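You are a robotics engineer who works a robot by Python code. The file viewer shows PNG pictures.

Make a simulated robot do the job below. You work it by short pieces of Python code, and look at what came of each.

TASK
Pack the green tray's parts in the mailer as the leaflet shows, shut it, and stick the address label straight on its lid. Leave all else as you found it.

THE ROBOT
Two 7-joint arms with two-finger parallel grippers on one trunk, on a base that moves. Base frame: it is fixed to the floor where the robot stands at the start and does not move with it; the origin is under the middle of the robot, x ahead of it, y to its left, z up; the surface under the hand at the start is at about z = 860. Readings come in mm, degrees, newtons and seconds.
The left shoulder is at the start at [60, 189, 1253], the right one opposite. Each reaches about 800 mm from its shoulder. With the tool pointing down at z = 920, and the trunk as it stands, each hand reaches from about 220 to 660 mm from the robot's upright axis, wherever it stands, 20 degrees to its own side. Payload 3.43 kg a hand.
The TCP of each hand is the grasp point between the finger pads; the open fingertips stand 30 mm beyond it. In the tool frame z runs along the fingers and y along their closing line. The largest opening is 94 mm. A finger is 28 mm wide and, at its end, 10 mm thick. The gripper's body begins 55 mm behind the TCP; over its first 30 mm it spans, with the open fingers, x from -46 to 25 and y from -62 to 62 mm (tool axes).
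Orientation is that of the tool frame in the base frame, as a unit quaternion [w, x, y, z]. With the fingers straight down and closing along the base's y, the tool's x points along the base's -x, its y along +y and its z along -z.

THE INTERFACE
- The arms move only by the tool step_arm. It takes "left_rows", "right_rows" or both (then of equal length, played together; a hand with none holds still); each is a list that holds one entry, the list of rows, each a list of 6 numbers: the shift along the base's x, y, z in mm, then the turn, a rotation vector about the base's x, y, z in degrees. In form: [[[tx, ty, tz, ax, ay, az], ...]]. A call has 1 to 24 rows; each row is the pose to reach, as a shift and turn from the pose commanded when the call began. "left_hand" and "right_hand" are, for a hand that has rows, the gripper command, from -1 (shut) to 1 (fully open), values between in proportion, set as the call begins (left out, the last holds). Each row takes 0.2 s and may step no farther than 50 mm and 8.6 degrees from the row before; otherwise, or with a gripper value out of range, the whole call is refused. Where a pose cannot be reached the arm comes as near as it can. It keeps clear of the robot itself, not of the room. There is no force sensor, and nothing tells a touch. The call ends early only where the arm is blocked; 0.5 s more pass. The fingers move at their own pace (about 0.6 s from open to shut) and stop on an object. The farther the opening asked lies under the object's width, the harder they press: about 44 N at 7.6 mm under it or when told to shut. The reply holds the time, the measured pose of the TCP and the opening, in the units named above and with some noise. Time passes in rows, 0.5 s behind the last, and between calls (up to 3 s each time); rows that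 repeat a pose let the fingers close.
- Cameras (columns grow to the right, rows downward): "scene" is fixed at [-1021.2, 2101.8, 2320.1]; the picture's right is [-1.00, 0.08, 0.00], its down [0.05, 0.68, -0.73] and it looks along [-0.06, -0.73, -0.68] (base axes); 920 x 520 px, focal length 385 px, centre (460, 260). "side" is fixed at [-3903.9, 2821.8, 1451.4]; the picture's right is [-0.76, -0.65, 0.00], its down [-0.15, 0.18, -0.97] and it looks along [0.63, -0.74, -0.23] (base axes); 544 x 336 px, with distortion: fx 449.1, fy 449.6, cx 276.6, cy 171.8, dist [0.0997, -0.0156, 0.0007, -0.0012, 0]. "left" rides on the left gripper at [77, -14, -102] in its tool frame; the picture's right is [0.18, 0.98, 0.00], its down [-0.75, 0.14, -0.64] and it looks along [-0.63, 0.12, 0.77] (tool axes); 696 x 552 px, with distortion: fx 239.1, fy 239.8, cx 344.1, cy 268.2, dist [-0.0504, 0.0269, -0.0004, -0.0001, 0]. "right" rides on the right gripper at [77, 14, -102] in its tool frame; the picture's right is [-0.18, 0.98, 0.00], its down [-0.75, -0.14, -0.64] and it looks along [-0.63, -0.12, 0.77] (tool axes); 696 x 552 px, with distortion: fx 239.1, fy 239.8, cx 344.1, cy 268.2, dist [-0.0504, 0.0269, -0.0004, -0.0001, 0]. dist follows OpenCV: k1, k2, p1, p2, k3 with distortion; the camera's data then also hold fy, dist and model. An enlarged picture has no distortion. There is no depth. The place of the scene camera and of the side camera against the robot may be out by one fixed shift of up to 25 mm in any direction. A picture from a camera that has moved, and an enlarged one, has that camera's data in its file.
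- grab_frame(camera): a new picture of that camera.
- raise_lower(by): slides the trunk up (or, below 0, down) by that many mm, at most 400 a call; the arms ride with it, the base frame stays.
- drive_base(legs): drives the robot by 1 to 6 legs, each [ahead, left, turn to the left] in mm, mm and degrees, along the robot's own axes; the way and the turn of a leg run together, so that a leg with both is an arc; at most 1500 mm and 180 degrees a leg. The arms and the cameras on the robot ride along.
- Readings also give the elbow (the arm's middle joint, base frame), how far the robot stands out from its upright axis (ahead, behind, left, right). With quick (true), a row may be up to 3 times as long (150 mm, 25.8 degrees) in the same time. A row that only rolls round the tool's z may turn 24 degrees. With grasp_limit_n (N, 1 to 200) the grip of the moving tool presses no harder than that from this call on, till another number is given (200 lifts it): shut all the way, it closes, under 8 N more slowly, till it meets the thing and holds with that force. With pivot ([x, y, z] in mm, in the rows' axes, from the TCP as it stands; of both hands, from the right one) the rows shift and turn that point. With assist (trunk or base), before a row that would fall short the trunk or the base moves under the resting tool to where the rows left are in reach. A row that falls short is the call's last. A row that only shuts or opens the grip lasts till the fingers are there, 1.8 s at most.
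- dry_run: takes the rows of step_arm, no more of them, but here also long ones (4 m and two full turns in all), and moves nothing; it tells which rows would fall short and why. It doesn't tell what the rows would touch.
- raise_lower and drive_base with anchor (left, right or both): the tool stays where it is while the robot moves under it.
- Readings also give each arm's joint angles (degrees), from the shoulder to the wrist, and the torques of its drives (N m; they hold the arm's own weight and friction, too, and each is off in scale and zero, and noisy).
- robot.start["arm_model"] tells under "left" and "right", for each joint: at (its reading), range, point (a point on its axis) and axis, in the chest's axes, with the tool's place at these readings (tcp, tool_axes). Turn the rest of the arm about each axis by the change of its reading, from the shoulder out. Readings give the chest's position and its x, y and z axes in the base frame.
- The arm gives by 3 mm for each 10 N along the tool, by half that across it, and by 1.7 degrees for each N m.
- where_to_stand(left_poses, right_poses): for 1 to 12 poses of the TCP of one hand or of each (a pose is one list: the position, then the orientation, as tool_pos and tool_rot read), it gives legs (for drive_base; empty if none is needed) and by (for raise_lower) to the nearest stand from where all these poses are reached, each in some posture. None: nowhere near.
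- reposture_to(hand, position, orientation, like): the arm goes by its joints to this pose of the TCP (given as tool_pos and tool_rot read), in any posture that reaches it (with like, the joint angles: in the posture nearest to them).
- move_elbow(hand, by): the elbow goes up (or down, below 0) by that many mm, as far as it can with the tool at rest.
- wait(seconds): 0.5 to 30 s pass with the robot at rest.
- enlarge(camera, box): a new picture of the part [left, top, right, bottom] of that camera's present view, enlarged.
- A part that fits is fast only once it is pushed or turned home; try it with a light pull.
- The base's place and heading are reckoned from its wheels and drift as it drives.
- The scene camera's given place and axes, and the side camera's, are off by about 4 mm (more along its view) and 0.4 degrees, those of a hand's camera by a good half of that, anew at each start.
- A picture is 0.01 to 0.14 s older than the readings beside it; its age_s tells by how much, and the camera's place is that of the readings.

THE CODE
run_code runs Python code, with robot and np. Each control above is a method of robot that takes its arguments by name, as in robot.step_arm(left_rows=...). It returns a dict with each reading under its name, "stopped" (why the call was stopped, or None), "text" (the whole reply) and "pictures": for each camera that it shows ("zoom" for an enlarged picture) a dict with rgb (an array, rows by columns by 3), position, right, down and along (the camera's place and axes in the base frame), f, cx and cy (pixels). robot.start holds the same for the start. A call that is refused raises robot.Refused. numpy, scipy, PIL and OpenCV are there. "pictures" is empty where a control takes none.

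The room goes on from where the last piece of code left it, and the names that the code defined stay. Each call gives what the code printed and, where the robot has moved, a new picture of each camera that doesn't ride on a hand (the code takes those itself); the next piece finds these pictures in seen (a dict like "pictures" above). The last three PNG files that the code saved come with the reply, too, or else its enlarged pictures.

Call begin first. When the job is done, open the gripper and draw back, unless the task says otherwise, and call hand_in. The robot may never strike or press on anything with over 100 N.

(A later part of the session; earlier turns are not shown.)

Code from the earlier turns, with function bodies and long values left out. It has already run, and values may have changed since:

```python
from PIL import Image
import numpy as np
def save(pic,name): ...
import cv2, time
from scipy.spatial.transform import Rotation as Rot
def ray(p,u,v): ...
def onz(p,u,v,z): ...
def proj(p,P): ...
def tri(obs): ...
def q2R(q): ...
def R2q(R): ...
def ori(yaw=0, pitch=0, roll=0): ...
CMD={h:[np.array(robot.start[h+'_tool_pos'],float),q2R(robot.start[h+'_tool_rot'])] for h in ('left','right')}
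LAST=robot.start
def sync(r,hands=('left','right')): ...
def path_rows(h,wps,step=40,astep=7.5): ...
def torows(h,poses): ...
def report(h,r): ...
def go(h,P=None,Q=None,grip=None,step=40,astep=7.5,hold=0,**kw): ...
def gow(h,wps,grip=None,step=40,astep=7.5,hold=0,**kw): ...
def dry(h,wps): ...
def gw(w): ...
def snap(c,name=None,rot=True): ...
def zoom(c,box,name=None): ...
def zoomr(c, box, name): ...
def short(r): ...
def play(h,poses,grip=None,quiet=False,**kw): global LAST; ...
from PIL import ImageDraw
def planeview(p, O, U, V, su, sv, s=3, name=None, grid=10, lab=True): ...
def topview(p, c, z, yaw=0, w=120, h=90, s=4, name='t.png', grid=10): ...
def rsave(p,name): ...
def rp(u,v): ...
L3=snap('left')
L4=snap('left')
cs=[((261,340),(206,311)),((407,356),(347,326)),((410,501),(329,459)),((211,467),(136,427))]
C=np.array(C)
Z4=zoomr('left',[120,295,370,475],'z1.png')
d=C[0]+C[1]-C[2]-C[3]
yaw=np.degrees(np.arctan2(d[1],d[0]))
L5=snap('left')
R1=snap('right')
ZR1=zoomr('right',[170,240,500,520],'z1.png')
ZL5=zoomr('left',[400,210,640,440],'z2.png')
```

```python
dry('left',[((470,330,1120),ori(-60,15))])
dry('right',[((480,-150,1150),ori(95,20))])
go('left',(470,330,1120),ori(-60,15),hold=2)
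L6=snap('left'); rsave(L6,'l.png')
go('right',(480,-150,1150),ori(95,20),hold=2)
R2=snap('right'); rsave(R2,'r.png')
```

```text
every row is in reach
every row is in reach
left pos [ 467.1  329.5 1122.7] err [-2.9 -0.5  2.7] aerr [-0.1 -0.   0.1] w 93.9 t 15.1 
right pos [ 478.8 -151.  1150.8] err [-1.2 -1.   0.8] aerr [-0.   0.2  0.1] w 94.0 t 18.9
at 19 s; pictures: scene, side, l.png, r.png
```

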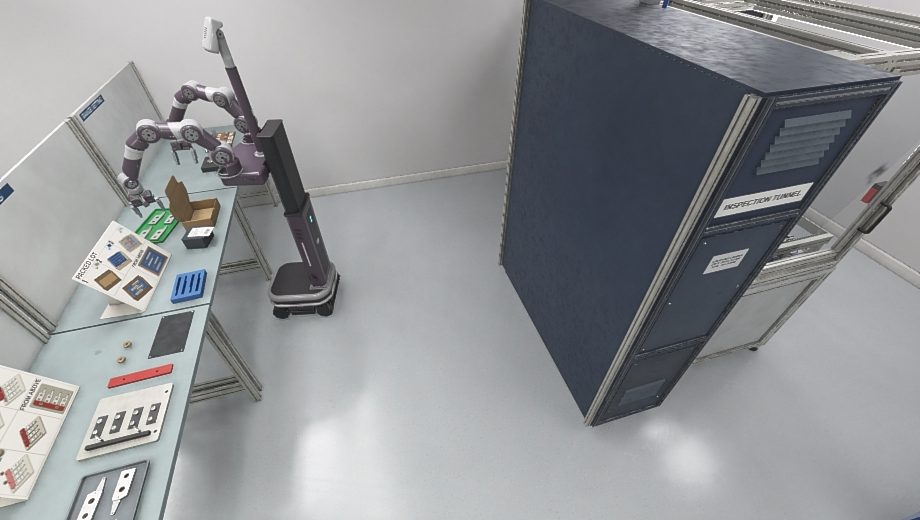

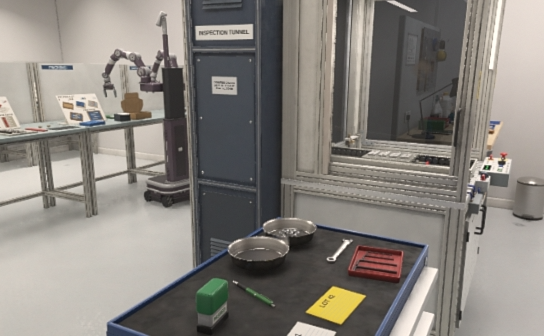

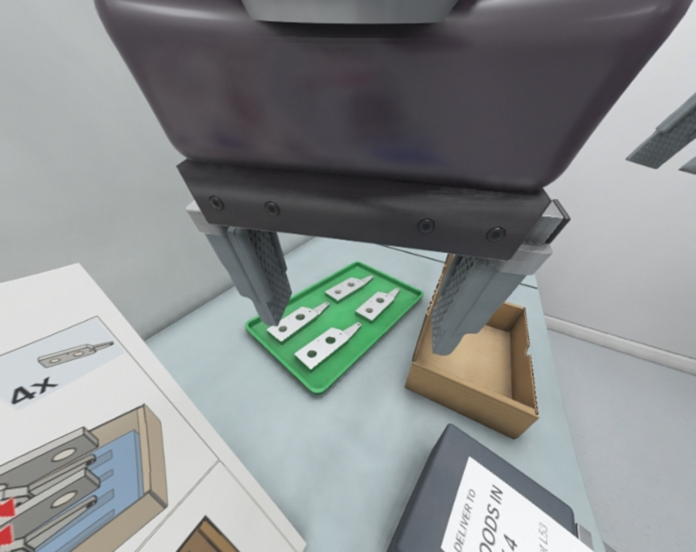

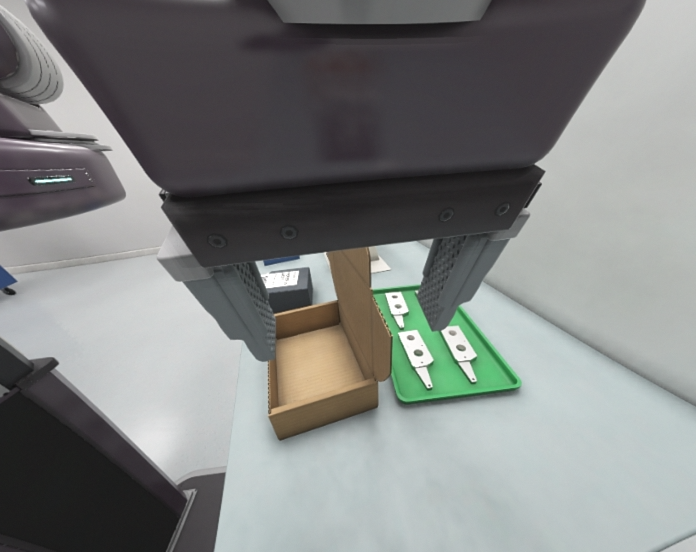

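```python
ZL6=zoomr('left',[235,240,435,400],'z1.png')
ZR2=zoomr('right',[260,240,530,450],'z2.png')
dry('right',[((480,-190,1110),ori(102,45))])
go('right',(480,-190,1110),ori(102,45),hold=2)
R3=snap('right'); rsave(R3,'r.png')
```

```text
right hand would fall short: row 1 (row 1: joint 6 at its end (1 is at the shoulder); short by 20.0 mm and 9.0 degrees; another posture of the arm reaches the last pose; with assist the robot looks for a place from which the rows are in reach)
right pos [ 478.9 -177.8 1125.6] err [-1.1 12.2 15.6] aerr [-8.8 -1.2 -2.4] w 94.0 t 20.2 
time: 20.2
left_tool_pos: [467.8, 326.4, 1122.4]
left_tool_rot: [0.115, 0.495, 0.859, -0.066]
left_gripper_width: 93.9
left_joint angles: [25.9, 29.4, 43.7, 72.7, 26.4, 35.8, -107.7]
left_joint torques: [-0.39, -12.97, -8.0, -4.41, 0.1, 0.15, 0.04]
left_elbow: [276.9, 294.3, 1527.3]
right_tool_pos: [478.9, -177.8, 1125.6]
right_tool_rot: [-0.197, 0.725, -0.615, -0.239]
right_gripper_width: 94.0
right_joint angles: [13.8, 50.0, 17.6, 81.3, 40.9, 55.4, -144.3]
right_joint torques: [-0.91, -13.84, -8.25, -2.97, 0.34, 0.68, 0.02]
right_elbow: [333.9, -254.9, 1507.4]
right hand out of reach, approached as far as the arm can: row 3 (row 3: joint 6 at its end (1 is at the shoulder); short by 6.0 mm and 3.0 degrees)
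right joints allow a turn about the tool's z of: [310.0, -20.0]
trunk travel left (down, up): [-929.0, 61.0]
robot x, y, heading: [2.3, -0.7, 0.2]
stands out: [554.0, 230.0, 435.0, 358.0]
chest position: [2.5, 0.4, 1376.4]
chest axes: [[1.0, 0.0, -0.0019], [0.0, 1.0, -0.0003], [0.0019, 0.0003, 1.0]]
Traceback (most recent call last):
  File "code15", line 5, in <module>
    go('right',(480,-190,1110),ori(102,45),hold=2)
    ~~^^^^^^^^^^^^^^^^^^^^^^^^^^^^^^^^^^^^^^^^^^^^
  File "code4", line 40, in go
    return play(h,ps,grip,**kw)
  File "code9", line 12, in play
    report(h,r); print(r['text']); sync(r,[h]); raise RuntimeError('move fell short')
                                                ^^^^^^^^^^^^^^^^^^^^^^^^^^^^^^^^^^^^^
RuntimeError: move fell short
at 20 s; pictures: scene, side, z1.png, z2.png
```

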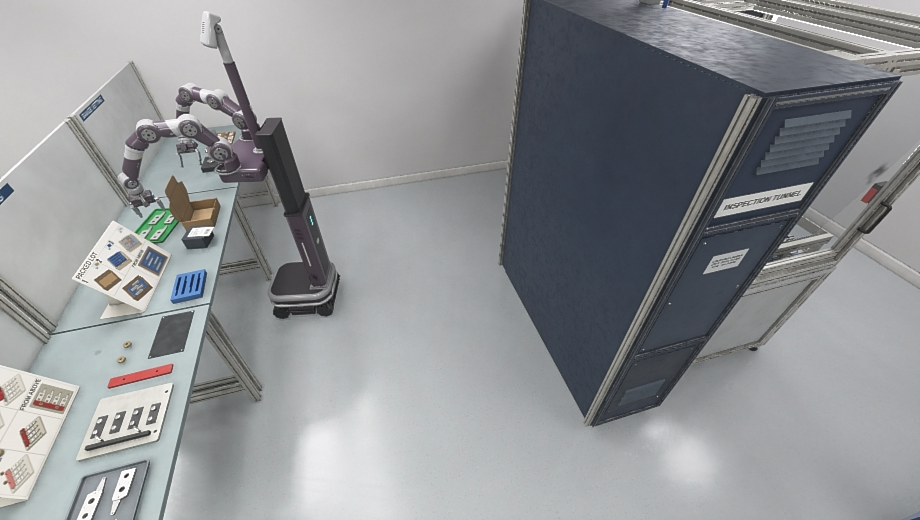

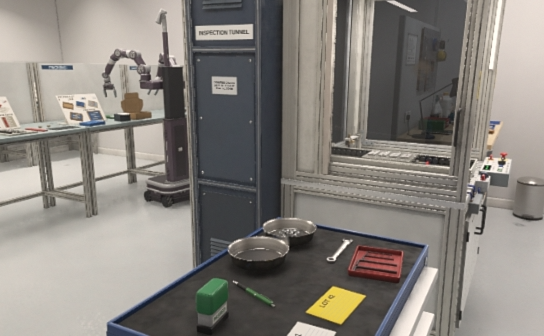

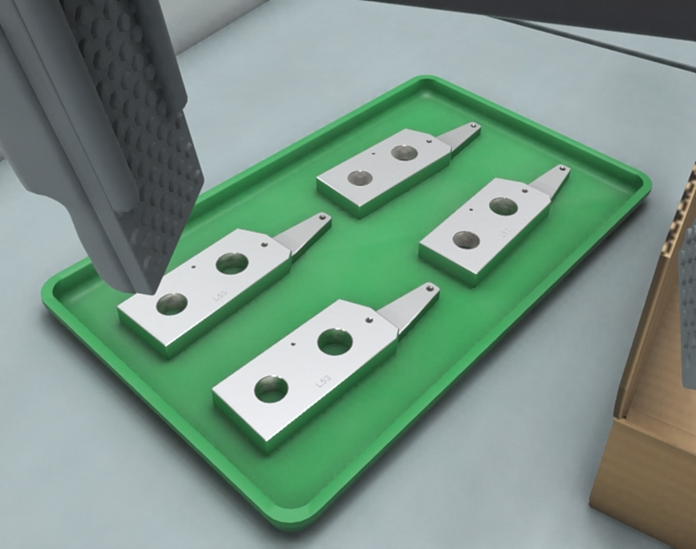

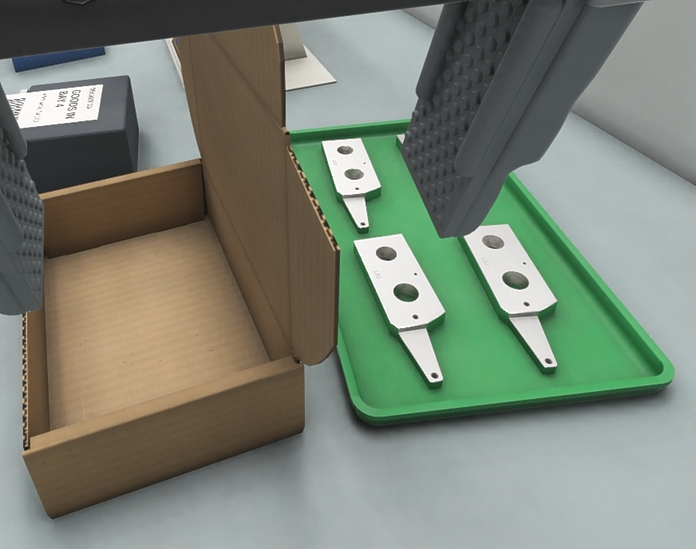

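```python
R3=snap('right'); rsave(R3,'r.png')
AM=robot.start['arm_model']
def fk(h,q,chest=None):
    m=AM[h]; R=np.eye(3); t=np.zeros(3); pts=[]; axs=[]
    for i in range(7):
        a=np.array(m['axis'][i]);a=a/np.linalg.norm(a); p=np.array(m['point'][i])
        pts.append(R@p+t); axs.append(R@a)
        Ri=Rot.from_rotvec(a*np.radians(q[i]-m['at'][i])).as_matrix()
        t=t+R@(p-Ri@p); R=R@Ri
    P=R@np.array(m['tcp'])+t; Q=R@np.array(m['tool_axes']).T
    c=np.array(chest if chest is not None else [0,0,0],float)
    return P+c,Rot.from_matrix(Q),np.array(pts)+c,np.array(axs)
for h in ('left','right'):
    P,Q,pts,_=fk(h,LAST[h+'_joint angles'],LAST['chest position']); print(P,LAST[h+'_tool_pos'],R2q(Q),LAST[h+'_tool_rot'])
from scipy.optimize import least_squares
def ik(h,P,Q,chest,q0,byaw=0,marg=2,w=0.02):
    rg=np.array(AM[h]['range']); lo=rg[:,0]+marg; hi=rg[:,1]-marg
    Rb=Rot.from_euler('z',-byaw,degrees=True)
    P=Rb.apply(np.array(P,float)-np.array(chest,float)); Q=Rb*Q
    q0=np.clip(np.array(q0,float),lo+.01,hi-.01)
    def f(q):
        p,r,_,_=fk(h,q)
        return np.r_[p-P,200*(r*Q.inv()).as_rotvec(),w*(q-q0)]
    def J(q):
        p,r,pts,ax=fk(h,q)
        return np.vstack([np.cross(ax,p-pts).T*np.pi/180,200*ax.T*np.pi/180,w*np.eye(7)])
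    s=least_squares(f,q0,J,bounds=(lo,hi),max_nfev=60)
    return s.x,float(np.linalg.norm(s.fun[:6]))
print(ik('right',(480,-190,1110),ori(102,45),LAST['chest position'],LAST['right_joint angles']))
```

```text
[ 467.8  326.1 1126.6] [467.8, 326.4, 1122.4] [0.11508691971846192, 0.4960441525977497, 0.8582894767400934, -0.06351671985007903] [0.115, 0.495, 0.859, -0.066]
[ 478.6 -178.  1128.1] [478.9, -177.8, 1125.6] [-0.198070827439347, 0.7253525051261484, -0.6143612049621081, -0.2391484904033893] [-0.197, 0.725, -0.615, -0.239]
(array([  16.5,   68.1,  -12.3,   99.7,   47.6,   53. , -156. ]), 25.81712984769079)
at 20 s; pictures: r.png
```

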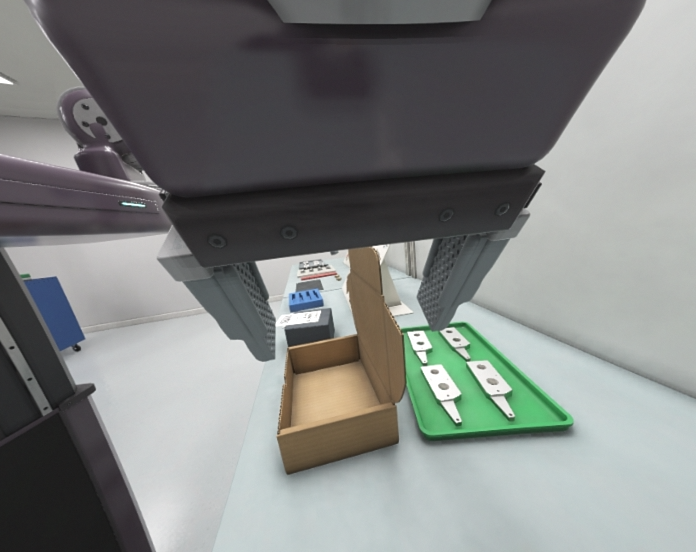

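```python
ZR3=zoomr('right',[240,235,450,485],'z1.png')
print(ZR3['rgb'].shape, ZR2['rgb'].shape, ZR1['rgb'].shape, ZL6['rgb'].shape,ZL5['rgb'].shape)
def zp(p,u,v):
    H,W=p['rgb'].shape[:2]; return (p,W-1-u,H-1-v)
print('front right top',tri([zp(ZR1,536,405),zp(ZR2,24,451),zp(ZL5,556,334)]))
print('front right bot',tri([zp(ZR1,524,440),zp(ZR2,52,518)]))
print('front left top',tri([zp(ZR1,181,493),zp(ZL5,357,484)]))
print('front left bot',tri([zp(ZR1,209,520),zp(ZL5,308,534)]))
print('back right top',tri([zp(ZR1,461,223),zp(ZR2,304,365)]))
print('back left top',tri([zp(ZR1,213,270),zp(ZR2,200,159),zp(ZL6,616,418)]))
print('inner back left floor',tri([zp(ZR1,238,306),zp(ZR2,208,219)]))
print('inner back right floor',tri([zp(ZR1,449,265),zp(ZL5,311,260)]))
```

```text
(549, 696, 3) (549, 696, 3) (549, 696, 3) (549, 696, 3) (549, 696, 3)
front right top (array([360.2, -69.8, 925. ]), [3.0, 0.3, 3.2])
front right bot (array([359. , -69.8, 857.8]), [0.6, 0.6])
front left top (array([310.8, 153.8, 926.6]), [3.0, 3.0])
front left bot (array([311.2, 152.9, 866.8]), [3.4, 3.4])
back right top (array([511. , -36.4, 919.4]), [1.6, 1.6])
back left top (array([460.9, 183.6, 923.8]), [2.8, 2.0, 4.1])
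inner back left floor (array([461. , 178.4, 858.8]), [1.0, 1.0])
inner back right floor (array([501.8, -26.1, 869.2]), [3.1, 3.1])
at 20 s; pictures: z1.png
```

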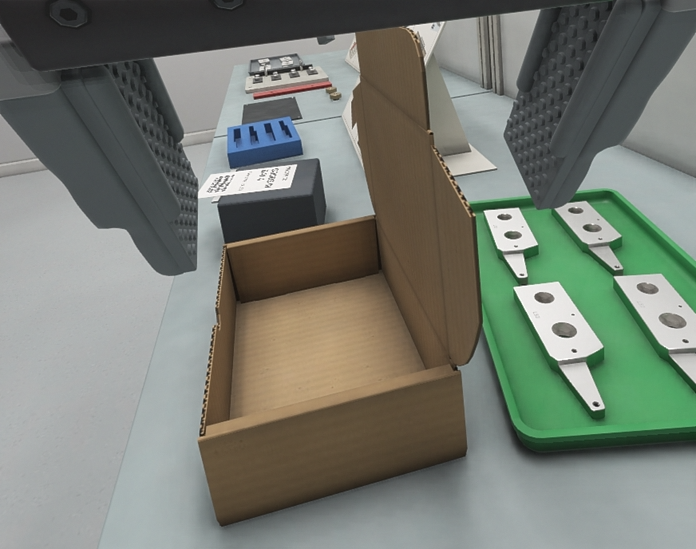

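```python
print('part A big hole',tri([zp(ZL6,335,342),zp(ZR2,354,174),zp(ZR3,512,234)]))
print('part A small',tri([zp(ZL6,270,389),zp(ZR2,345,150),zp(ZR3,503,216)]))
print('part C big hole',tri([zp(ZL6,503,206),zp(ZR2,406,292),zp(ZR3,563,330)]))
print('part C small',tri([zp(ZL6,466,240),zp(ZR2,386,253),zp(ZR3,544,297)]))
print('part D big',tri([zp(ZL6,404,153),zp(ZR2,515,280),zp(ZR3,673,320)]))
print('part B big',tri([zp(ZL6,232,263),zp(ZR3,592,228)]))
print('tray corners',tri([zp(ZL6,653,182),zp(ZR2,358,418)]),tri([zp(ZL6,428,74),zp(ZR2,672,378)]))
topview(ZL6,(620,170),876,12,w=190,h=120,s=3,name='t.png')
```

```text
part A big hole (array([605.4, 201.3, 875.9]), [2.4, 2.0, 0.4])
part A small (array([607. , 243.9, 875.6]), [3.2, 2.1, 1.1])
part C big hole (array([605. ,  48.5, 876.9]), [2.4, 1.6, 0.9])
part C small (array([603.2,  90.8, 876.7]), [2.1, 2.0, 0.3])
part D big (array([688.6,  48.6, 876.9]), [2.4, 2.4, 0.4])
part B big (array([690.2, 199.7, 876.2]), [1.9, 1.9])
tray corners (array([545.4, -43.8, 877.3]), [2.4, 2.4]) (array([741.8, -43.6, 879.8]), [3.0, 3.0])
at 20 s; pictures: t.png
```

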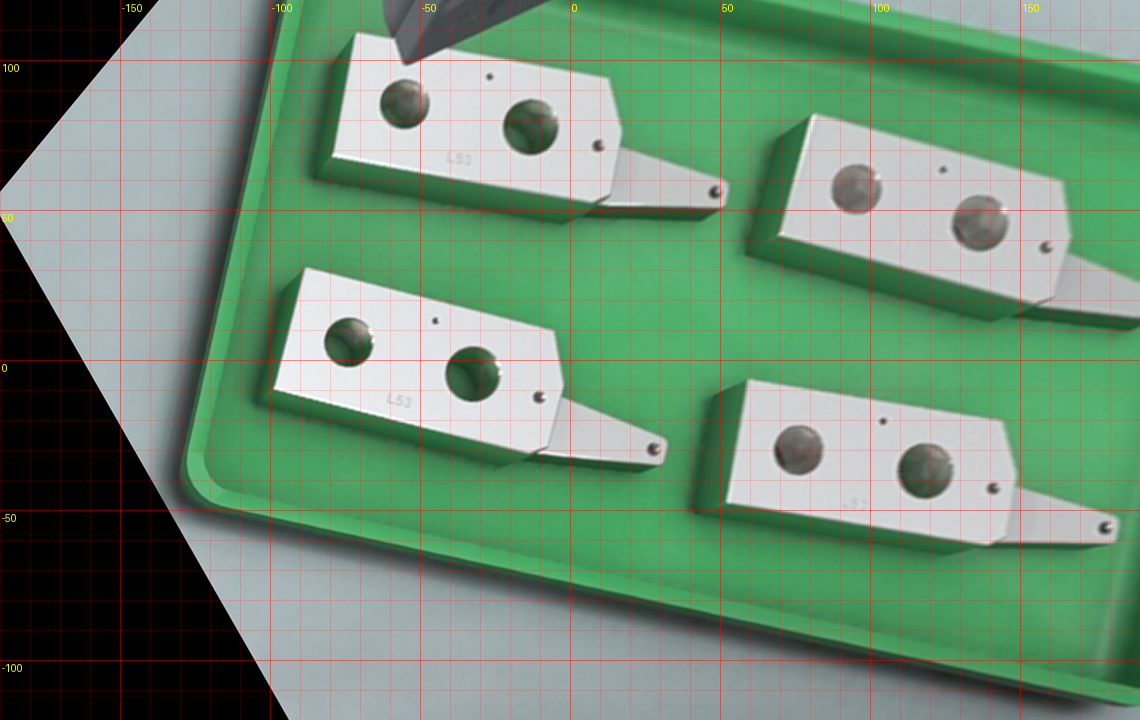

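```python
BY=12.4; BC=np.array([410.7,57.8,860.])
def toB(X): return Rot.from_euler('z',-BY,degrees=True).apply(np.array(X,float)-BC)
def frB(X): return Rot.from_euler('z',BY,degrees=True).apply(np.array(X,float))+BC
for n,o in [('lid right top',[zp(ZR1,454,97),zp(ZR3,431,132),zp(ZR2,288,131)]),
            ('r flap outer top',[zp(ZR1,513,112),zp(ZR3,473,215),zp(ZR2,338,248)]),
            ('l flap outer top',[zp(ZR1,106,180),zp(ZL5,147,148),zp(ZL6,665,250)]),
            ('tuck top right',[zp(ZR1,425,34),zp(ZR3,409,29)])]:
    X,e=tri(o); print(n,X,toB(X),e)
for cz in (1200,1300,1400):
  for bx in (0,100,150):
    print(cz,bx,[round(ik('left',P,ori(yw),(bx,0,cz),[20,30,30,80,0,40,yw-20])[1],1) for P,yw in [((690,240,897),-90),((690,90,897),-90),((690,90,897),90),((242,658,905),-75),((410,58,910),-78)]])
```

```text
lid right top [ 508.1  -24.2 1072.3] [  77.5 -101.   212.3] [2.1, 1.2, 0.9]
r flap outer top [ 520.7  -74.1 1044.8] [  79.1 -152.4  184.8] [1.0, 1.1, 0.2]
l flap outer top [ 452.8  226.4 1050.8] [ 77.3 155.6 190.8] [4.5, 2.3, 2.8]
tuck top right [ 503.    -2.7 1128.5] [ 77.2 -78.9 268.5] [0.7, 0.7]
1200 0 [39.7, 42.8, 42.7, 0.0, 0.0]
1200 100 [0.0, 0.0, 0.0, 0.0, 0.0]
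1200 150 [0.0, 0.0, 0.0, 0.0, 0.0]
1300 0 [50.5, 54.2, 54.2, 0.0, 0.0]
1300 100 [0.0, 0.0, 0.0, 0.0, 0.0]
1300 150 [0.0, 0.0, 0.0, 0.0, 0.0]
1400 0 [80.6, 84.4, 84.3, 0.1, 0.0]
1400 100 [12.9, 17.1, 17.0, 0.0, 0.1]
1400 150 [0.0, 0.0, 0.0, 0.0, 0.0]
at 20 s; pictures: none, as the robot has not moved
```

```python
def check(h,wps):
    ps=path_rows(h,wps,step=400,astep=80)
    r=robot.dry_run(**{h+'_rows':[torows(h,ps)]})
    if 'every row is in reach' not in r['text']: raise RuntimeError(r['text'])
def gow(h,wps,grip=None,step=40,astep=7.5,hold=0,chk=True,**kw):
    if chk: check(h,wps)
    ps=path_rows(h,wps,step,astep); ps+= [ps[-1]]*hold
    return play(h,ps,grip,**kw)
def go(h,P=None,Q=None,grip=None,**kw): return gow(h,[(P,Q)],grip,**kw)
go('right',(330,-260,1150),ori(20,0))
FC=np.array([243.5,661.3,890.4])
gow('left',[((330,400,1120),ori(-60,0)),((243,661,1010),ori(-75))],hold=3)
F1=snap('left'); ZF1=zoomr('left',[200,270,520,540],'z1.png')
topview(ZF1,FC,890.4,15.2,w=105,h=85,s=5,name='t.png')
```

```text
right pos [ 328.9 -259.4 1150.3] err [-1.1  0.6  0.3] aerr [-0. -0.  0.] w 94.0 t 23.1 
left pos [ 241.6  658.4 1011.6] err [-1.4 -2.6  1.6] aerr [-0.2  0.3  0.3] w 93.9 t 26.4
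at 26 s; pictures: scene, side, z1.png, t.png
```

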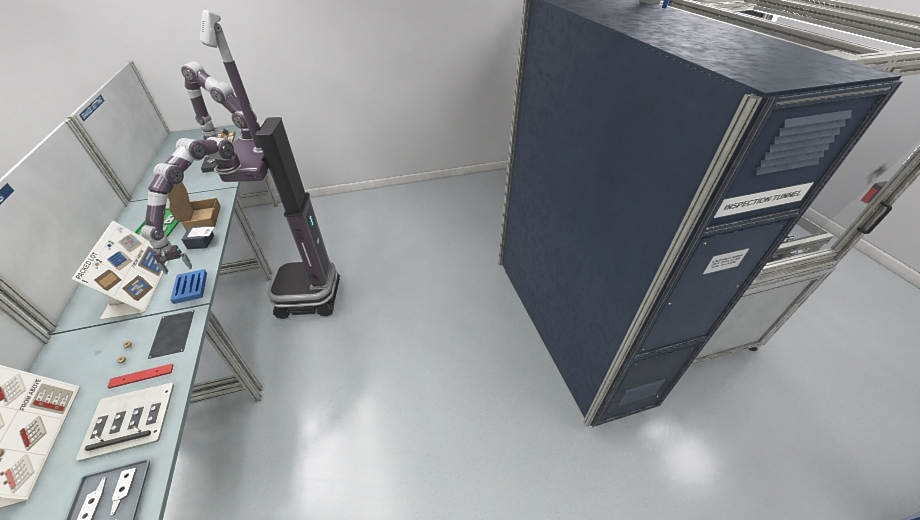

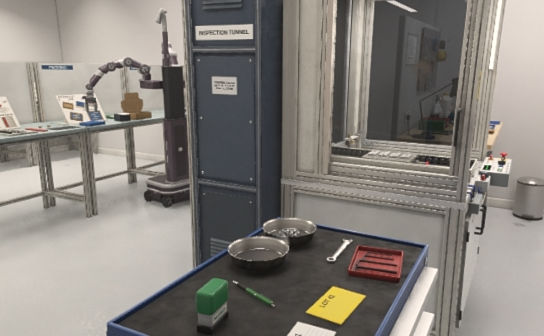

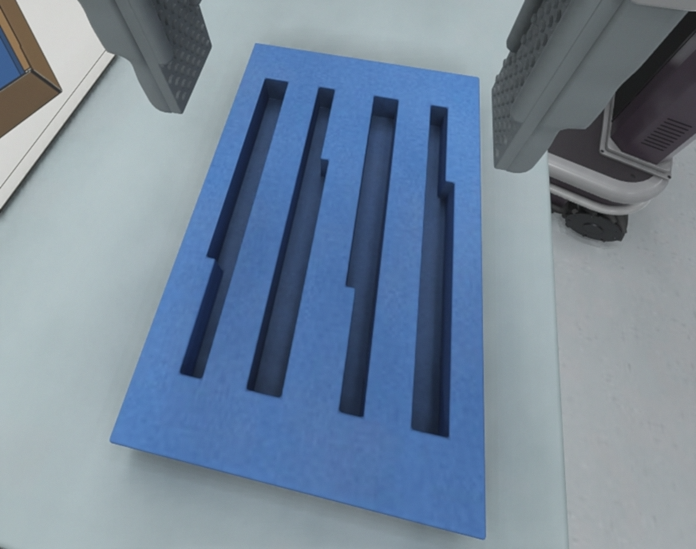

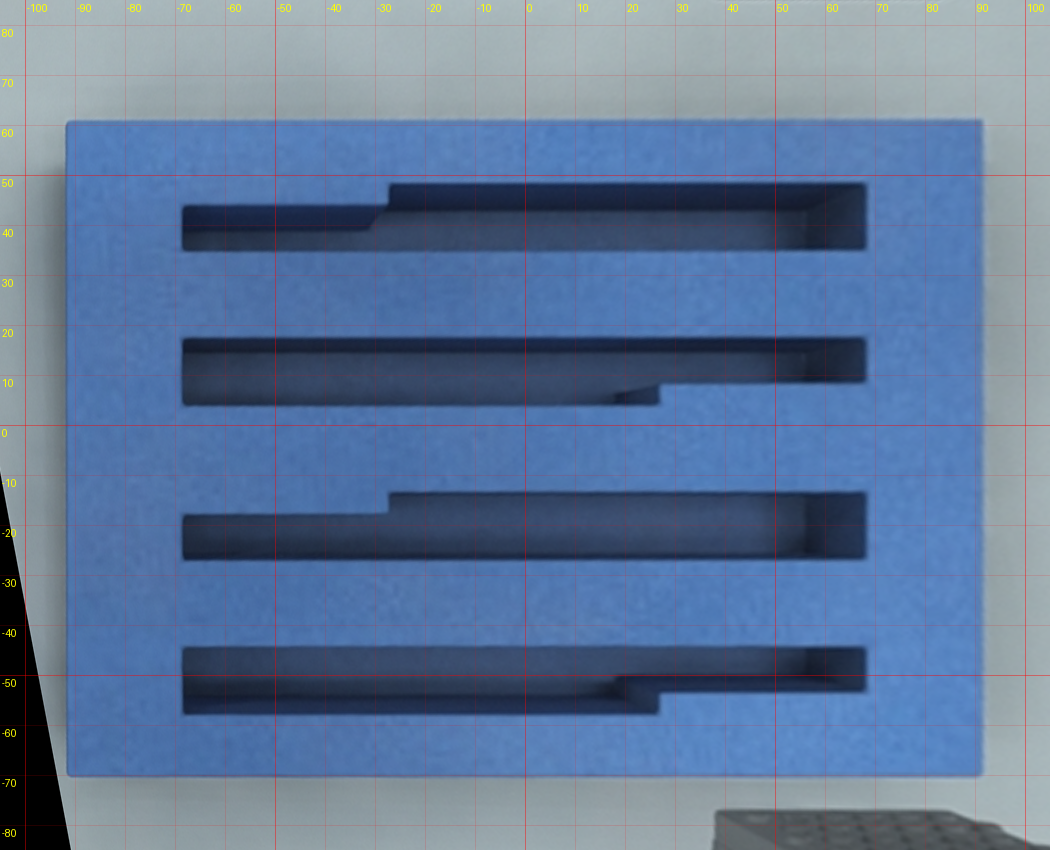

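```python
for i in range(4):
    r=robot.grab_frame(camera='left'); p=r['pictures']['left']; print(list(r.keys()),np.round(p['position'],2).tolist(),np.round(p['along'],4).tolist())
print({k:(np.round(v,4).tolist() if k not in('rgb','model') else '') for k,v in ZF1.items()})
for i in range(4):
    r=robot.wait(seconds=0.5); print(r['left_tool_pos'],r['left_tool_rot'])
    p=snap('left'); print('   ',np.round(p['position'],2).tolist(),np.round(p['along'],4).tolist())
```

```text
['stopped', 'text', 'taken', 'pictures'] [209.7, 728.9, 1115.2] [0.277, -0.581, -0.7653]
['stopped', 'text', 'taken', 'pictures'] [209.7, 728.9, 1115.2] [0.277, -0.581, -0.7653]
['stopped', 'text', 'taken', 'pictures'] [209.7, 728.9, 1115.2] [0.277, -0.581, -0.7653]
['stopped', 'text', 'taken', 'pictures'] [209.7, 728.9, 1115.2] [0.277, -0.581, -0.7653]
{'position': [209.7, 728.9, 1115.2], 'right': [0.8999, 0.4361, -0.0054], 'down': [0.3368, -0.6873, 0.6437], 'along': [0.277, -0.581, -0.7653], 'f': 477.7, 'cx': 364.5, 'cy': 520.9, 'age_s': 0.037, 'rgb': ''}
[241.3, 657.4, 1011.0] [-0.001, 0.607, 0.795, -0.003]
    [208.8, 727.1, 1114.3] [0.2747, -0.5828, -0.7647]
[241.3, 657.7, 1010.9] [-0.001, 0.607, 0.795, -0.003]
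    [208.8, 727.4, 1114.2] [0.2747, -0.5829, -0.7646]
[241.3, 657.8, 1010.8] [-0.001, 0.607, 0.795, -0.003]
    [208.8, 727.5, 1114.1] [0.2748, -0.5829, -0.7646]
[241.3, 657.7, 1010.8] [-0.001, 0.607, 0.795, -0.003]
    [208.8, 727.4, 1114.2] [0.2748, -0.5829, -0.7646]
at 28 s; pictures: scene, side
```

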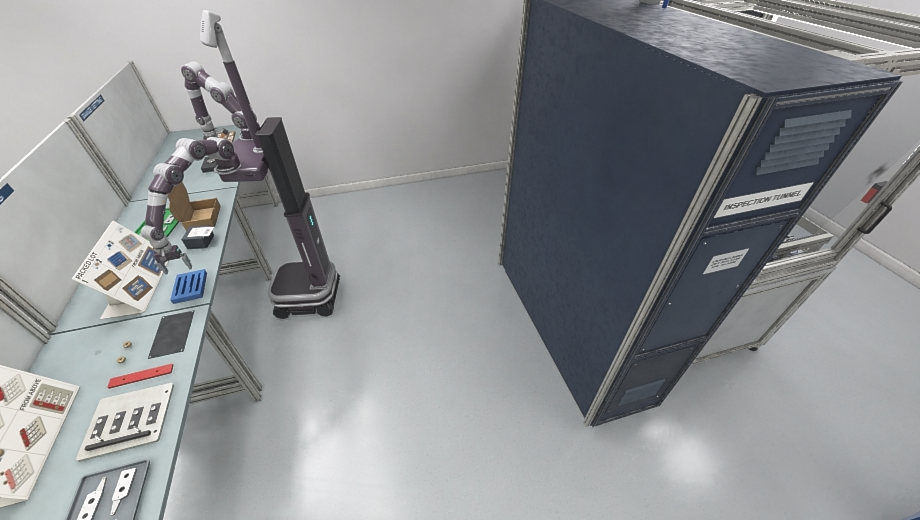

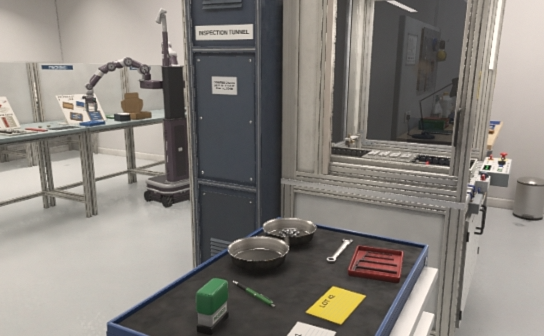

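```python
def zoom_on(c,pts,pad=12,name=None):
    p=snap(c); uv=proj(p,pts)
    l,t=uv.min(0)-pad; r_,b=uv.max(0)+pad
    z=zoom(c,[max(0,l),max(0,t),min(696,r_),min(552,b)]); z['cam']=c; z['full']=p
    if name: rsave(z,name)
    return z
def rect(c,yaw,a,b,z=None):
    t=np.radians(yaw); F=np.array([np.cos(t),np.sin(t),0]); Rr=np.array([np.sin(t),-np.cos(t),0]); c=np.array(c,float)
    return np.array([c+i*a*Rr+j*b*F for i,j in [(-1,-1),(1,-1),(1,1),(-1,1)]])
def settle(s=1.0):
    global LAST
    LAST=robot.wait(seconds=s); return LAST
FV=[]
FV.append(zoom_on('left',rect(FC,15.2,92,66)))
for P,Q in [((243,645,1010),ori(-30)),((243,650,1010),ori(15)),((243,650,1020),ori(60,8)),((243,655,1010),ori(105)),((230,590,1060),ori(80,20)),((243,640,1080),ori(105,0))]:
    go('left',P,Q); settle(1.2); FV.append(zoom_on('left',rect(FC,15.2,92,66)))
ims=[cv2.resize(topview(z,FC,890.4,15.2,w=105,h=85,s=2,name='tmp.png'),(420,340)) for z in FV]
ims.append(ims[0]*0)
Image.fromarray(np.vstack([np.hstack(ims[:4]),np.hstack(ims[4:8])])).save('t.png')
import os; os.remove('tmp.png')
```

```text
left pos [ 242.8  642.9 1011.9] err [-0.2 -2.1  1.9] aerr [ 0.2  0.2 -0.3] w 93.9 t 30.1 
left pos [ 241.1  648.2 1012.6] err [-1.9 -1.8  2.6] aerr [ 0.  -0.1  0.1] w 93.9 t 33.0 
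left pos [ 241.2  647.8 1022. ] err [-1.8 -2.2  2. ] aerr [ 0.  -0.1  0. ] w 93.9 t 36.1 
left pos [ 242.7  652.4 1011.3] err [-0.3 -2.6  1.3] aerr [-0.3  0.2  0.3] w 93.9 t 39.1 
left pos [ 230.   588.1 1061.4] err [ 0.  -1.9  1.4] aerr [ 0.1  0.1 -0.1] w 93.9 t 41.9 
left pos [ 242.3  637.1 1083.1] err [-0.7 -2.9  3.1] aerr [-0.2 -0.   0.1] w 93.9 t 44.5
at 46 s; pictures: scene, side, t.png
```

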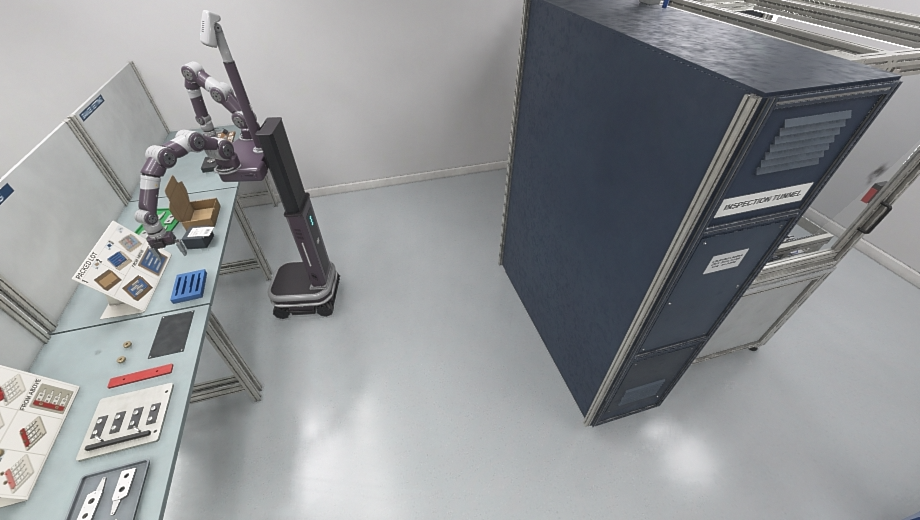

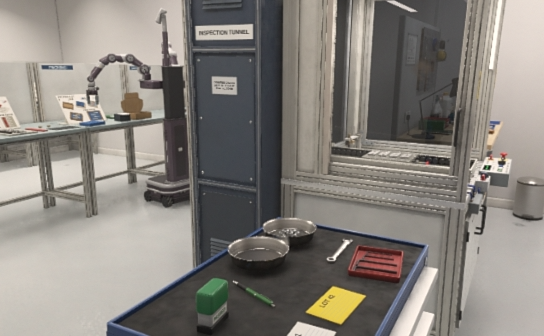

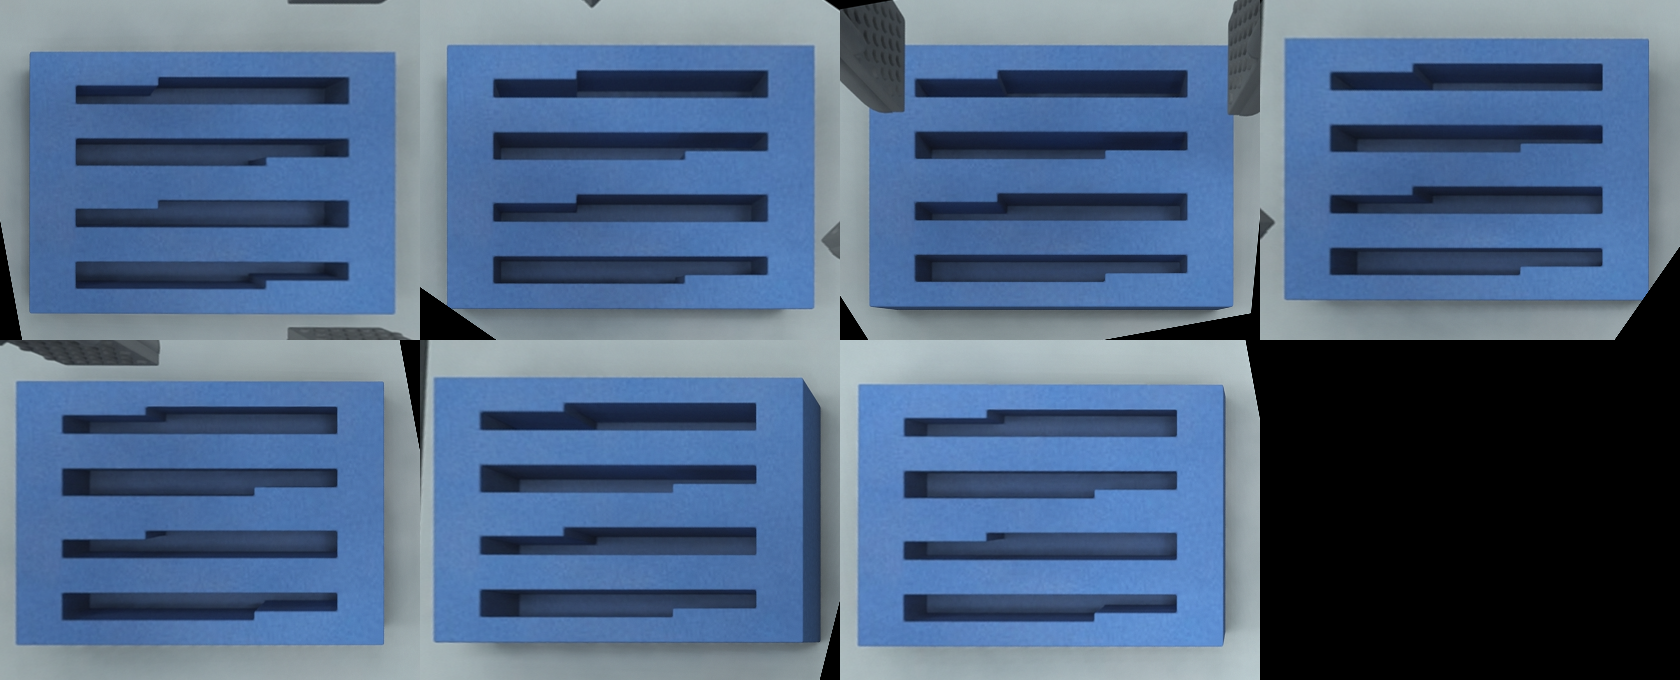

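```python
from scipy.ndimage import map_coordinates, gaussian_filter
DIM=dict(L=68.3,pitch=30.9,hw=6.7,step=26.9,nw=9.0,A=91.5,B=65.5)
def foam_edges(D,outer=False):
    E=[] # (axis, value, lo, hi, sign) axis 0: a=const ; sign=+1 if bright on the + side
    for k in range(4):
        b=(k-1.5)*D['pitch']; hw=D['hw']; L=D['L']; st=D['step']; nw=D['nw']
        if k%2==0:
            E+=[(1,b+hw,-L,L,1),(1,b-hw,-L,st,-1),(1,b+hw-nw,st,L,-1),(0,-L,b-hw,b+hw,-1),(0,L,b+hw-nw,b+hw,1),(0,st,b-hw,b+hw-nw,1)]
        else:
            E+=[(1,b-hw,-L,L,-1),(1,b+hw,-st,L,1),(1,b-hw+nw,-L,-st,1),(0,L,b-hw,b+hw,1),(0,-L,b-hw,b-hw+nw,-1),(0,-st,b-hw+nw,b+hw,-1)]
    return E
def axes2(yaw):
    t=np.radians(yaw); return np.array([np.sin(t),-np.cos(t),0]),np.array([np.cos(t),np.sin(t),0])
def slotmask(D,s,w,h):
    a=-w+(np.arange(int(2*w*s))+.5)/s; b=h-(np.arange(int(2*h*s))+.5)/s; a,b=np.meshgrid(a,b); M=np.zeros(a.shape,bool)
    for k in range(4):
        c=(k-1.5)*D['pitch']; sg=1 if k%2==0 else -1; aa=a*sg; bb=(b-c)*sg
        M|=(abs(aa)<D['L'])&(bb<D['hw'])&(bb>np.where(aa<D['step'],-D['hw'],D['hw']-D['nw']))
    return M
def foam_obs(p,c,yaw,slots=(0,1,2,3),search=True,rng=1.6):
    s=5;w,h=105,85
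    im=topview(p,c,c[2],yaw,w,h,s,name=None).astype(np.float32); g=gaussian_filter(im[...,2],1.0)
    da=db=0
    if search:
        T=1-slotmask(DIM,s,78,60).astype(np.float32)
        m=cv2.matchTemplate(g,T,cv2.TM_CCOEFF_NORMED); j,i=np.unravel_index(m.argmax(),m.shape)
        da=i/s-(w-78); db=-(j/s-(h-60))
    U,V=axes2(yaw); out=[]
    blue=(im[...,2]-im[...,0])
    for ei,(ax,val,lo,hi,sg) in enumerate(foam_edges(DIM)):
        if ei//6 not in slots: continue
        ts=np.arange(lo+1.8,hi-1.7,4.0 if ax==1 else 1.0)
        for t in ts:
            n=np.arange(-rng,rng+.01,.1)
            a,b=(val+n+da,t+0*n+db) if ax==0 else (t+0*n+da,val+n+db)
            co=[(h-b)*s-.5,(a+w)*s-.5]
            v=map_coordinates(g,co,order=1); gr=np.gradient(v)*sg; k=gr.argmax()
            bl=map_coordinates(blue,co,order=1)
            if k<3 or k>len(n)-4 or gr[k]<2.0 or bl.min()<8: continue
            sl=slice(max(0,k-4),k+5); wgt=np.clip(gr[sl]-gr[k]*.4,0,None); o=(n[sl]*wgt).sum()/wgt.sum()
            a,b=(val+o+da,t+db) if ax==0 else (t+da,val+o+db)
            X=np.array(c)+a*U+b*V-p['position']
            out.append([ei,X@p['right'],X@p['down'],X@p['along']])
    return np.array(out),(da,db)
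def camR(p): return np.stack([p['right'],p['down'],p['along']],1)
def corr(p,x):
    q=dict(p); R=camR(p); q['position']=np.asarray(p['position'])+R@x[:3]
    R2=R@Rot.from_rotvec(np.radians(x[3:6])).as_matrix(); q['right'],q['down'],q['along']=R2.T
    return q
def foam_res(p,ob,c,yaw,D):
    d=ob[:,1:]@camR(p).T; o=p['position']; X=o+d*((c[2]-o[2])/d[:,2])[:,None]-np.array(c)
    U,V=axes2(yaw); ab=np.stack([X@U,X@V],1); E=foam_edges(D); ei=ob[:,0].astype(int)
    ax=np.array([E[i][0] for i in ei]); val=np.array([E[i][1] for i in ei])
    return ab[np.arange(len(ei)),ax]-val
OB=[foam_obs(z,FC,15.2) for z in FV]; print([(len(o),np.round(d,1).tolist()) for o,d in OB])
def f(x):
    D=dict(DIM,L=x[10],pitch=x[11],hw=x[12],step=x[13],nw=x[14])
    return np.concatenate([foam_res(corr(z,x[:6]),o,x[6:9],x[9],D) for z,(o,_) in zip(FV,OB)]+[x[:3]/2.5,x[3:6]/.25])
x0=np.r_[np.zeros(6),FC,15.2,68.3,30.9,6.7,26.9,9.0]
s=least_squares(f,x0,loss='soft_l1',f_scale=.5); np.set_printoptions(precision=2); print(s.x, np.std(s.fun))
D=dict(DIM,L=s.x[10],pitch=s.x[11],hw=s.x[12],step=s.x[13],nw=s.x[14])
for z,(o,_) in zip(FV,OB):
    q=corr(z,s.x[:6]); t=least_squares(lambda y:foam_res(q,o,y[:3],y[3],D),s.x[6:10]); print(t.x,np.std(t.fun))
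XL=s.x.copy()
```

```text
[(336, [1.0, -6.4]), (336, [0.2, -3.6]), (336, [0.6, -3.0]), (336, [-1.8, 0.4]), (336, [-5.0, -1.6]), (336, [-5.8, -0.0]), (336, [-4.8, -2.8])]
[  6.73   3.81  -3.58   0.45  -1.55   1.39 239.49 661.98 896.43  13.08  67.74  30.65   6.8   26.8    9.25] 0.6149234818291366
[239.46 661.46 896.15  13.03] 0.08536109303503704
[239.74 663.29 897.42  13.09] 0.12475801098045715
[238.7  661.63 895.56  13.19] 0.10134479110864206
[239.89 662.26 895.32  13.07] 0.06984214292814296
[239.55 662.41 897.62  13.12] 0.07008229027642557
[239.52 660.85 897.51  13.06] 0.13300880462570436
[239.39 662.03 896.28  13.08] 0.0509416420013286
at 46 s; pictures: none, as the robot has not moved
```

```python
def bundle(views,obs,c,yaw,sp=.6,sr=.1,dims=True):
    n=len(views)
    def f(x):
        D=dict(DIM,L=x[10],pitch=x[11],hw=x[12],step=x[13],nw=x[14]) if dims else DIM
        r=[x[:3]/2.3,x[3:6]/.23,(x[10:15]-x0[10:15])/5]
        for i,(z,o) in enumerate(zip(views,obs)):
            e=x[15+6*i:21+6*i]
            r+=[foam_res(corr(corr(z,x[:6]),e),o,x[6:9],x[9],D)/.3,e[:3]/sp,e[3:]/sr]
        return np.concatenate(r)
    x0=np.r_[np.zeros(6),c,yaw,DIM['L'],DIM['pitch'],DIM['hw'],DIM['step'],DIM['nw'],np.zeros(6*n)]
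    s=least_squares(f,x0); cov=np.linalg.inv(s.jac.T@s.jac)
    print(s.x[:15]); print(np.sqrt(np.diag(cov))[:15]); print(s.x[15:].reshape(-1,6)); return s.x
XL=bundle(FV,[o for o,_ in OB],FC,15.2)
```

```text
[  2.69   0.39  -1.64   0.13  -0.03   0.02 239.06 662.12 893.81  15.11  67.77  30.59   6.78  26.82   9.23]
[0.46 1.11 1.55 0.05 0.14 0.14 0.31 0.34 1.72 0.19 0.44 0.2  0.04 0.18 0.06]
[[ 0.09  0.07 -0.87  0.07  0.05 -0.02]
 [-0.64 -0.22  0.85 -0.02 -0.04 -0.03]
 [ 0.05  1.2  -0.06 -0.07  0.02  0.03]
 [ 0.72  0.42 -1.25 -0.06  0.06  0.02]
 [ 0.28 -0.46  0.76  0.06 -0.01  0.03]
 [ 0.07 -0.97  0.81  0.01 -0.01  0.02]
 [-0.39 -0.01 -0.34  0.03 -0.07 -0.06]]
at 46 s; pictures: none, as the robot has not moved
```

```python
CAL={'left':XL[:6].copy(),'right':np.zeros(6)}
DIM.update(L=XL[10],pitch=XL[11],hw=XL[12],step=XL[13],nw=XL[14])
FC=XL[6:9].copy(); FY=XL[9]
def cp(p,c=None): return corr(p,CAL[c or p['cam']])
def meas(h,r=None):
    r=r or LAST; return np.array(r[h+'_tool_pos'],float),q2R(r[h+'_tool_rot'])
def fine(h,P,Q,tol=.35,atol=.15,n=4,grip=None,**kw):
    P=np.array(P,float)
    for i in range(n):
        p,R=meas(h); e=P-p; a=(Q*R.inv())
        if np.linalg.norm(e)<tol and np.degrees(a.magnitude())<atol: break
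        assert np.linalg.norm(e)<12
        play(h,[(CMD[h][0]+e,a*CMD[h][1])]*4,grip,quiet=True,**kw)
    p,R=meas(h); print(h,'fine',p,'err',p-P,np.degrees((R*Q.inv()).as_rotvec()),'w',LAST[h+'_gripper_width'])
def rel(h,d,Q=None,**kw): return go(h,CMD[h][0]+np.array(d,float),Q,**kw)
def draw(p,segs,name,rot=True,col=(255,0,0),scale=1):
    I=Image.fromarray(p['rgb']); 
    if scale!=1: I=I.resize((I.width*scale,I.height*scale),Image.BICUBIC)
    D=ImageDraw.Draw(I)
    for sgm in segs:
        sgm=np.array(sgm,float); P=np.vstack([np.linspace(sgm[i],sgm[i+1],8) for i in range(len(sgm)-1)])
        uv=(proj(p,P)+.5)*scale-.5; D.line([tuple(x) for x in uv],fill=col,width=1)
    (I.rotate(180) if rot else I).save(name)
def tips(h,w=None,dz=0):
    P,R=meas(h); w=LAST[h+'_gripper_width'] if w is None else w
    return [P+R.apply([[-14,s*w/2,30+dz],[14,s*w/2,30+dz],[14,s*(w/2+10),30+dz],[-14,s*(w/2+10),30+dz],[-14,s*w/2,30+dz]]) for s in (1,-1)]
Qf=ori(FY+90)
go('left',(FC[0],FC[1],940),Qf,grip=gw(21),hold=3); fine('left',(FC[0],FC[1],936),Qf)
z=zoom_on('left',rect(FC,FY,50,40)); q=cp(z)
draw(q,tips('left')+tips('left',dz=936-30-FC[2]),'z1.png',scale=2)
o,d=foam_obs(q,FC,FY,search=False,rng=2.5); t=least_squares(lambda y:foam_res(q,o,y[:3],y[3],DIM),np.r_[FC,FY],loss='soft_l1',f_scale=.2); print(len(o),t.x,np.std(t.fun))
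```

```text
left pos [236.9 660.7 942.2] err [-2.16 -1.42  2.2 ] aerr [-0.02  0.16  0.  ] w 20.8 t 47.4 
left fine [239.1 663.3 936. ] err [0.04 1.18 0.  ] [ 0.21  0.27 -0.16] w 20.8
214 [239.28 662.08 892.88  15.13] 0.4472737175248321
at 51 s; pictures: scene, side, z1.png
```

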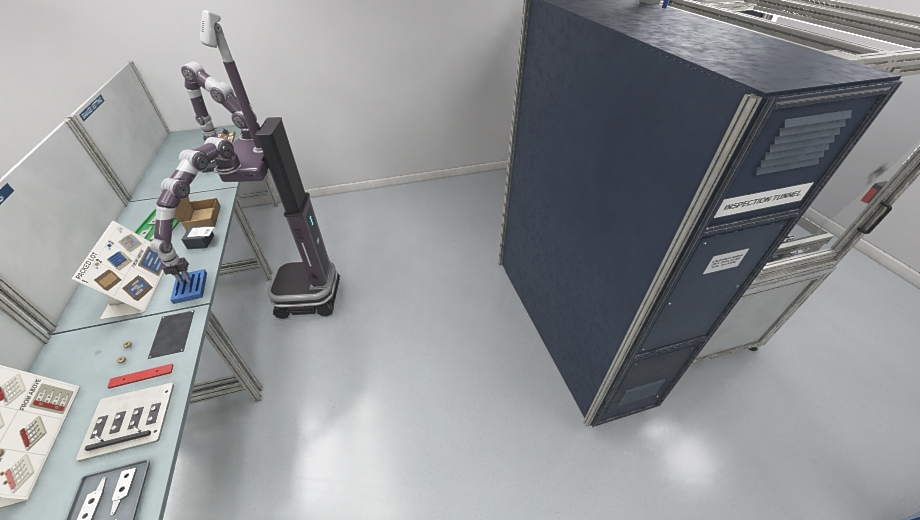

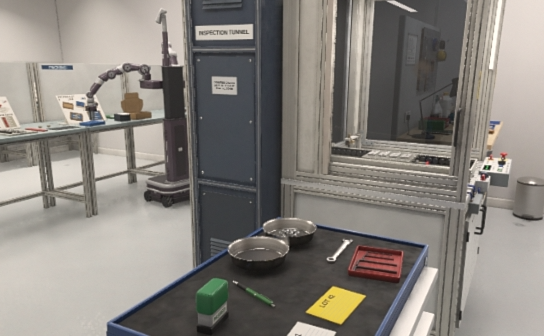

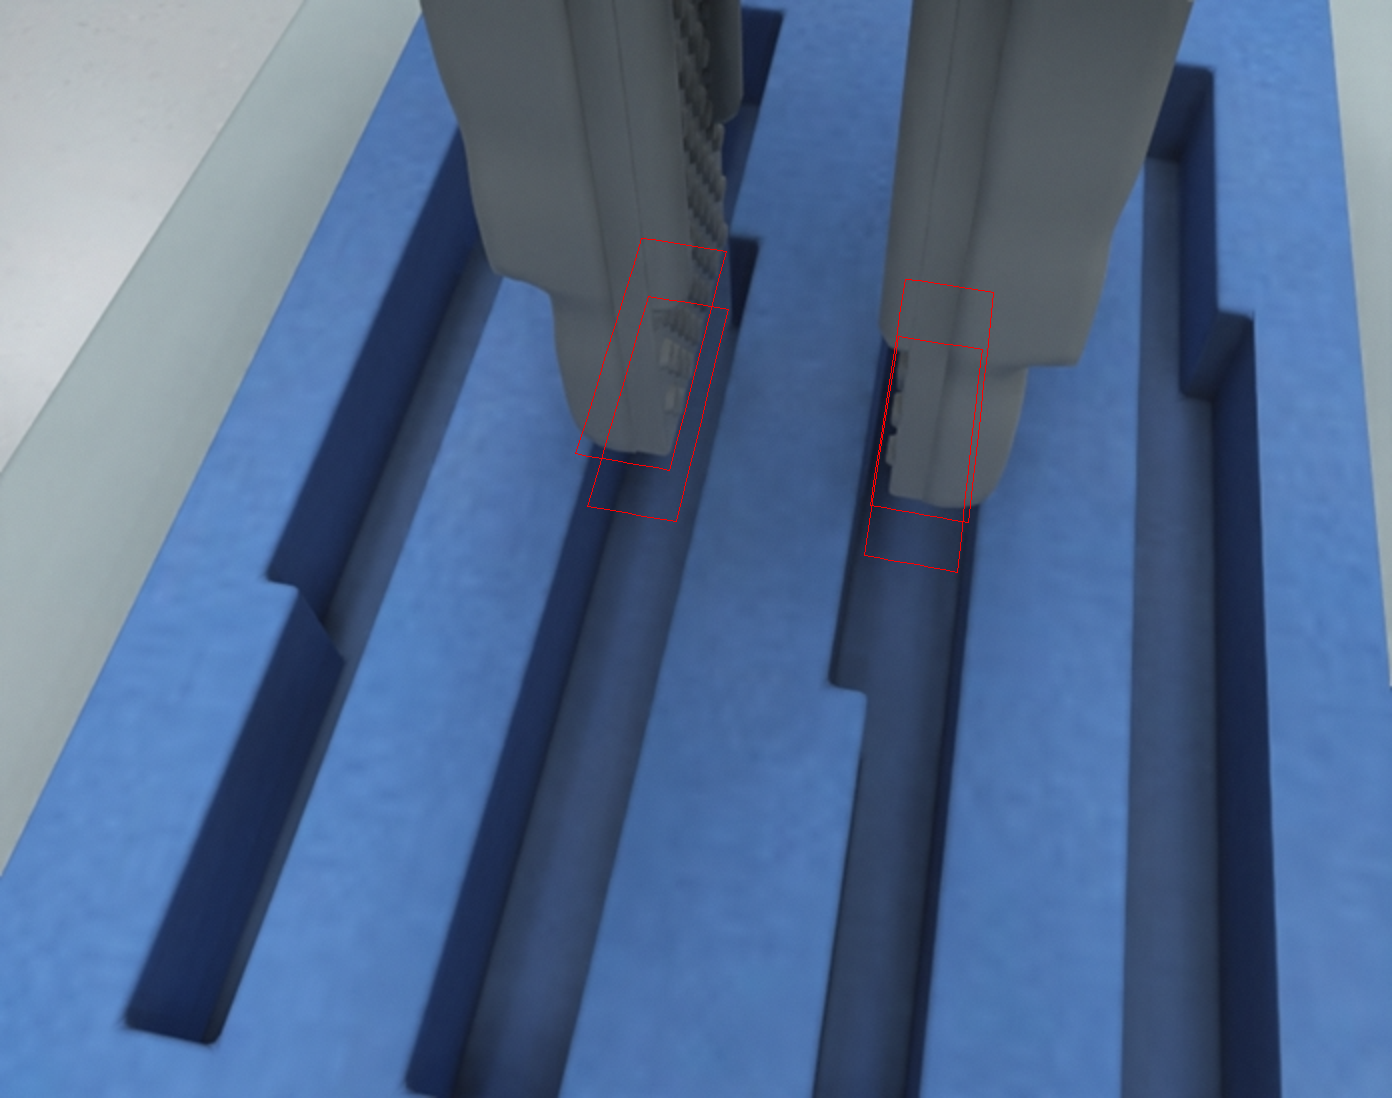

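```python
U,V=axes2(FY)
rel('left',-0.4*V+[0,-.6,-12],step=4,hold=2)
rel('left',[0,0,-12],step=3,hold=2)
z=zoom_on('left',rect(FC,FY,50,40)); q=cp(z); rsave(z,'z1.png')
def foamfit(q,c,yaw,**kw):
    o,d=foam_obs(q,c,yaw,**kw); U,V=axes2(yaw)
    t=least_squares(lambda y:foam_res(q,o,y[:3],y[3],DIM),np.r_[np.array(c)+d[0]*U+d[1]*V,yaw],loss='cauchy',f_scale=.15); print('foam',len(o),t.x,'med res',np.median(abs(t.fun))); return t.x
foamfit(q,FC,FY,search=False,rng=2.5); print(LAST['left_joint torques'])
```

```text
left pos [239.7 663.5 925.3] err [-1.23 -1.6   2.6 ] aerr [ 0.23  0.11 -0.14] w 20.8 t 52.2 
left pos [239.6 662.6 913.2] err [-1.33 -2.5   2.5 ] aerr [0.32 0.04 0.19] w 20.8 t 53.6 
foam 191 [239.35 662.22 892.02  15.16] med res 0.04547405257869919
[0.39, -17.31, -7.58, -4.52, 0.05, -0.02, 0.0]
at 54 s; pictures: scene, side, z1.png
```

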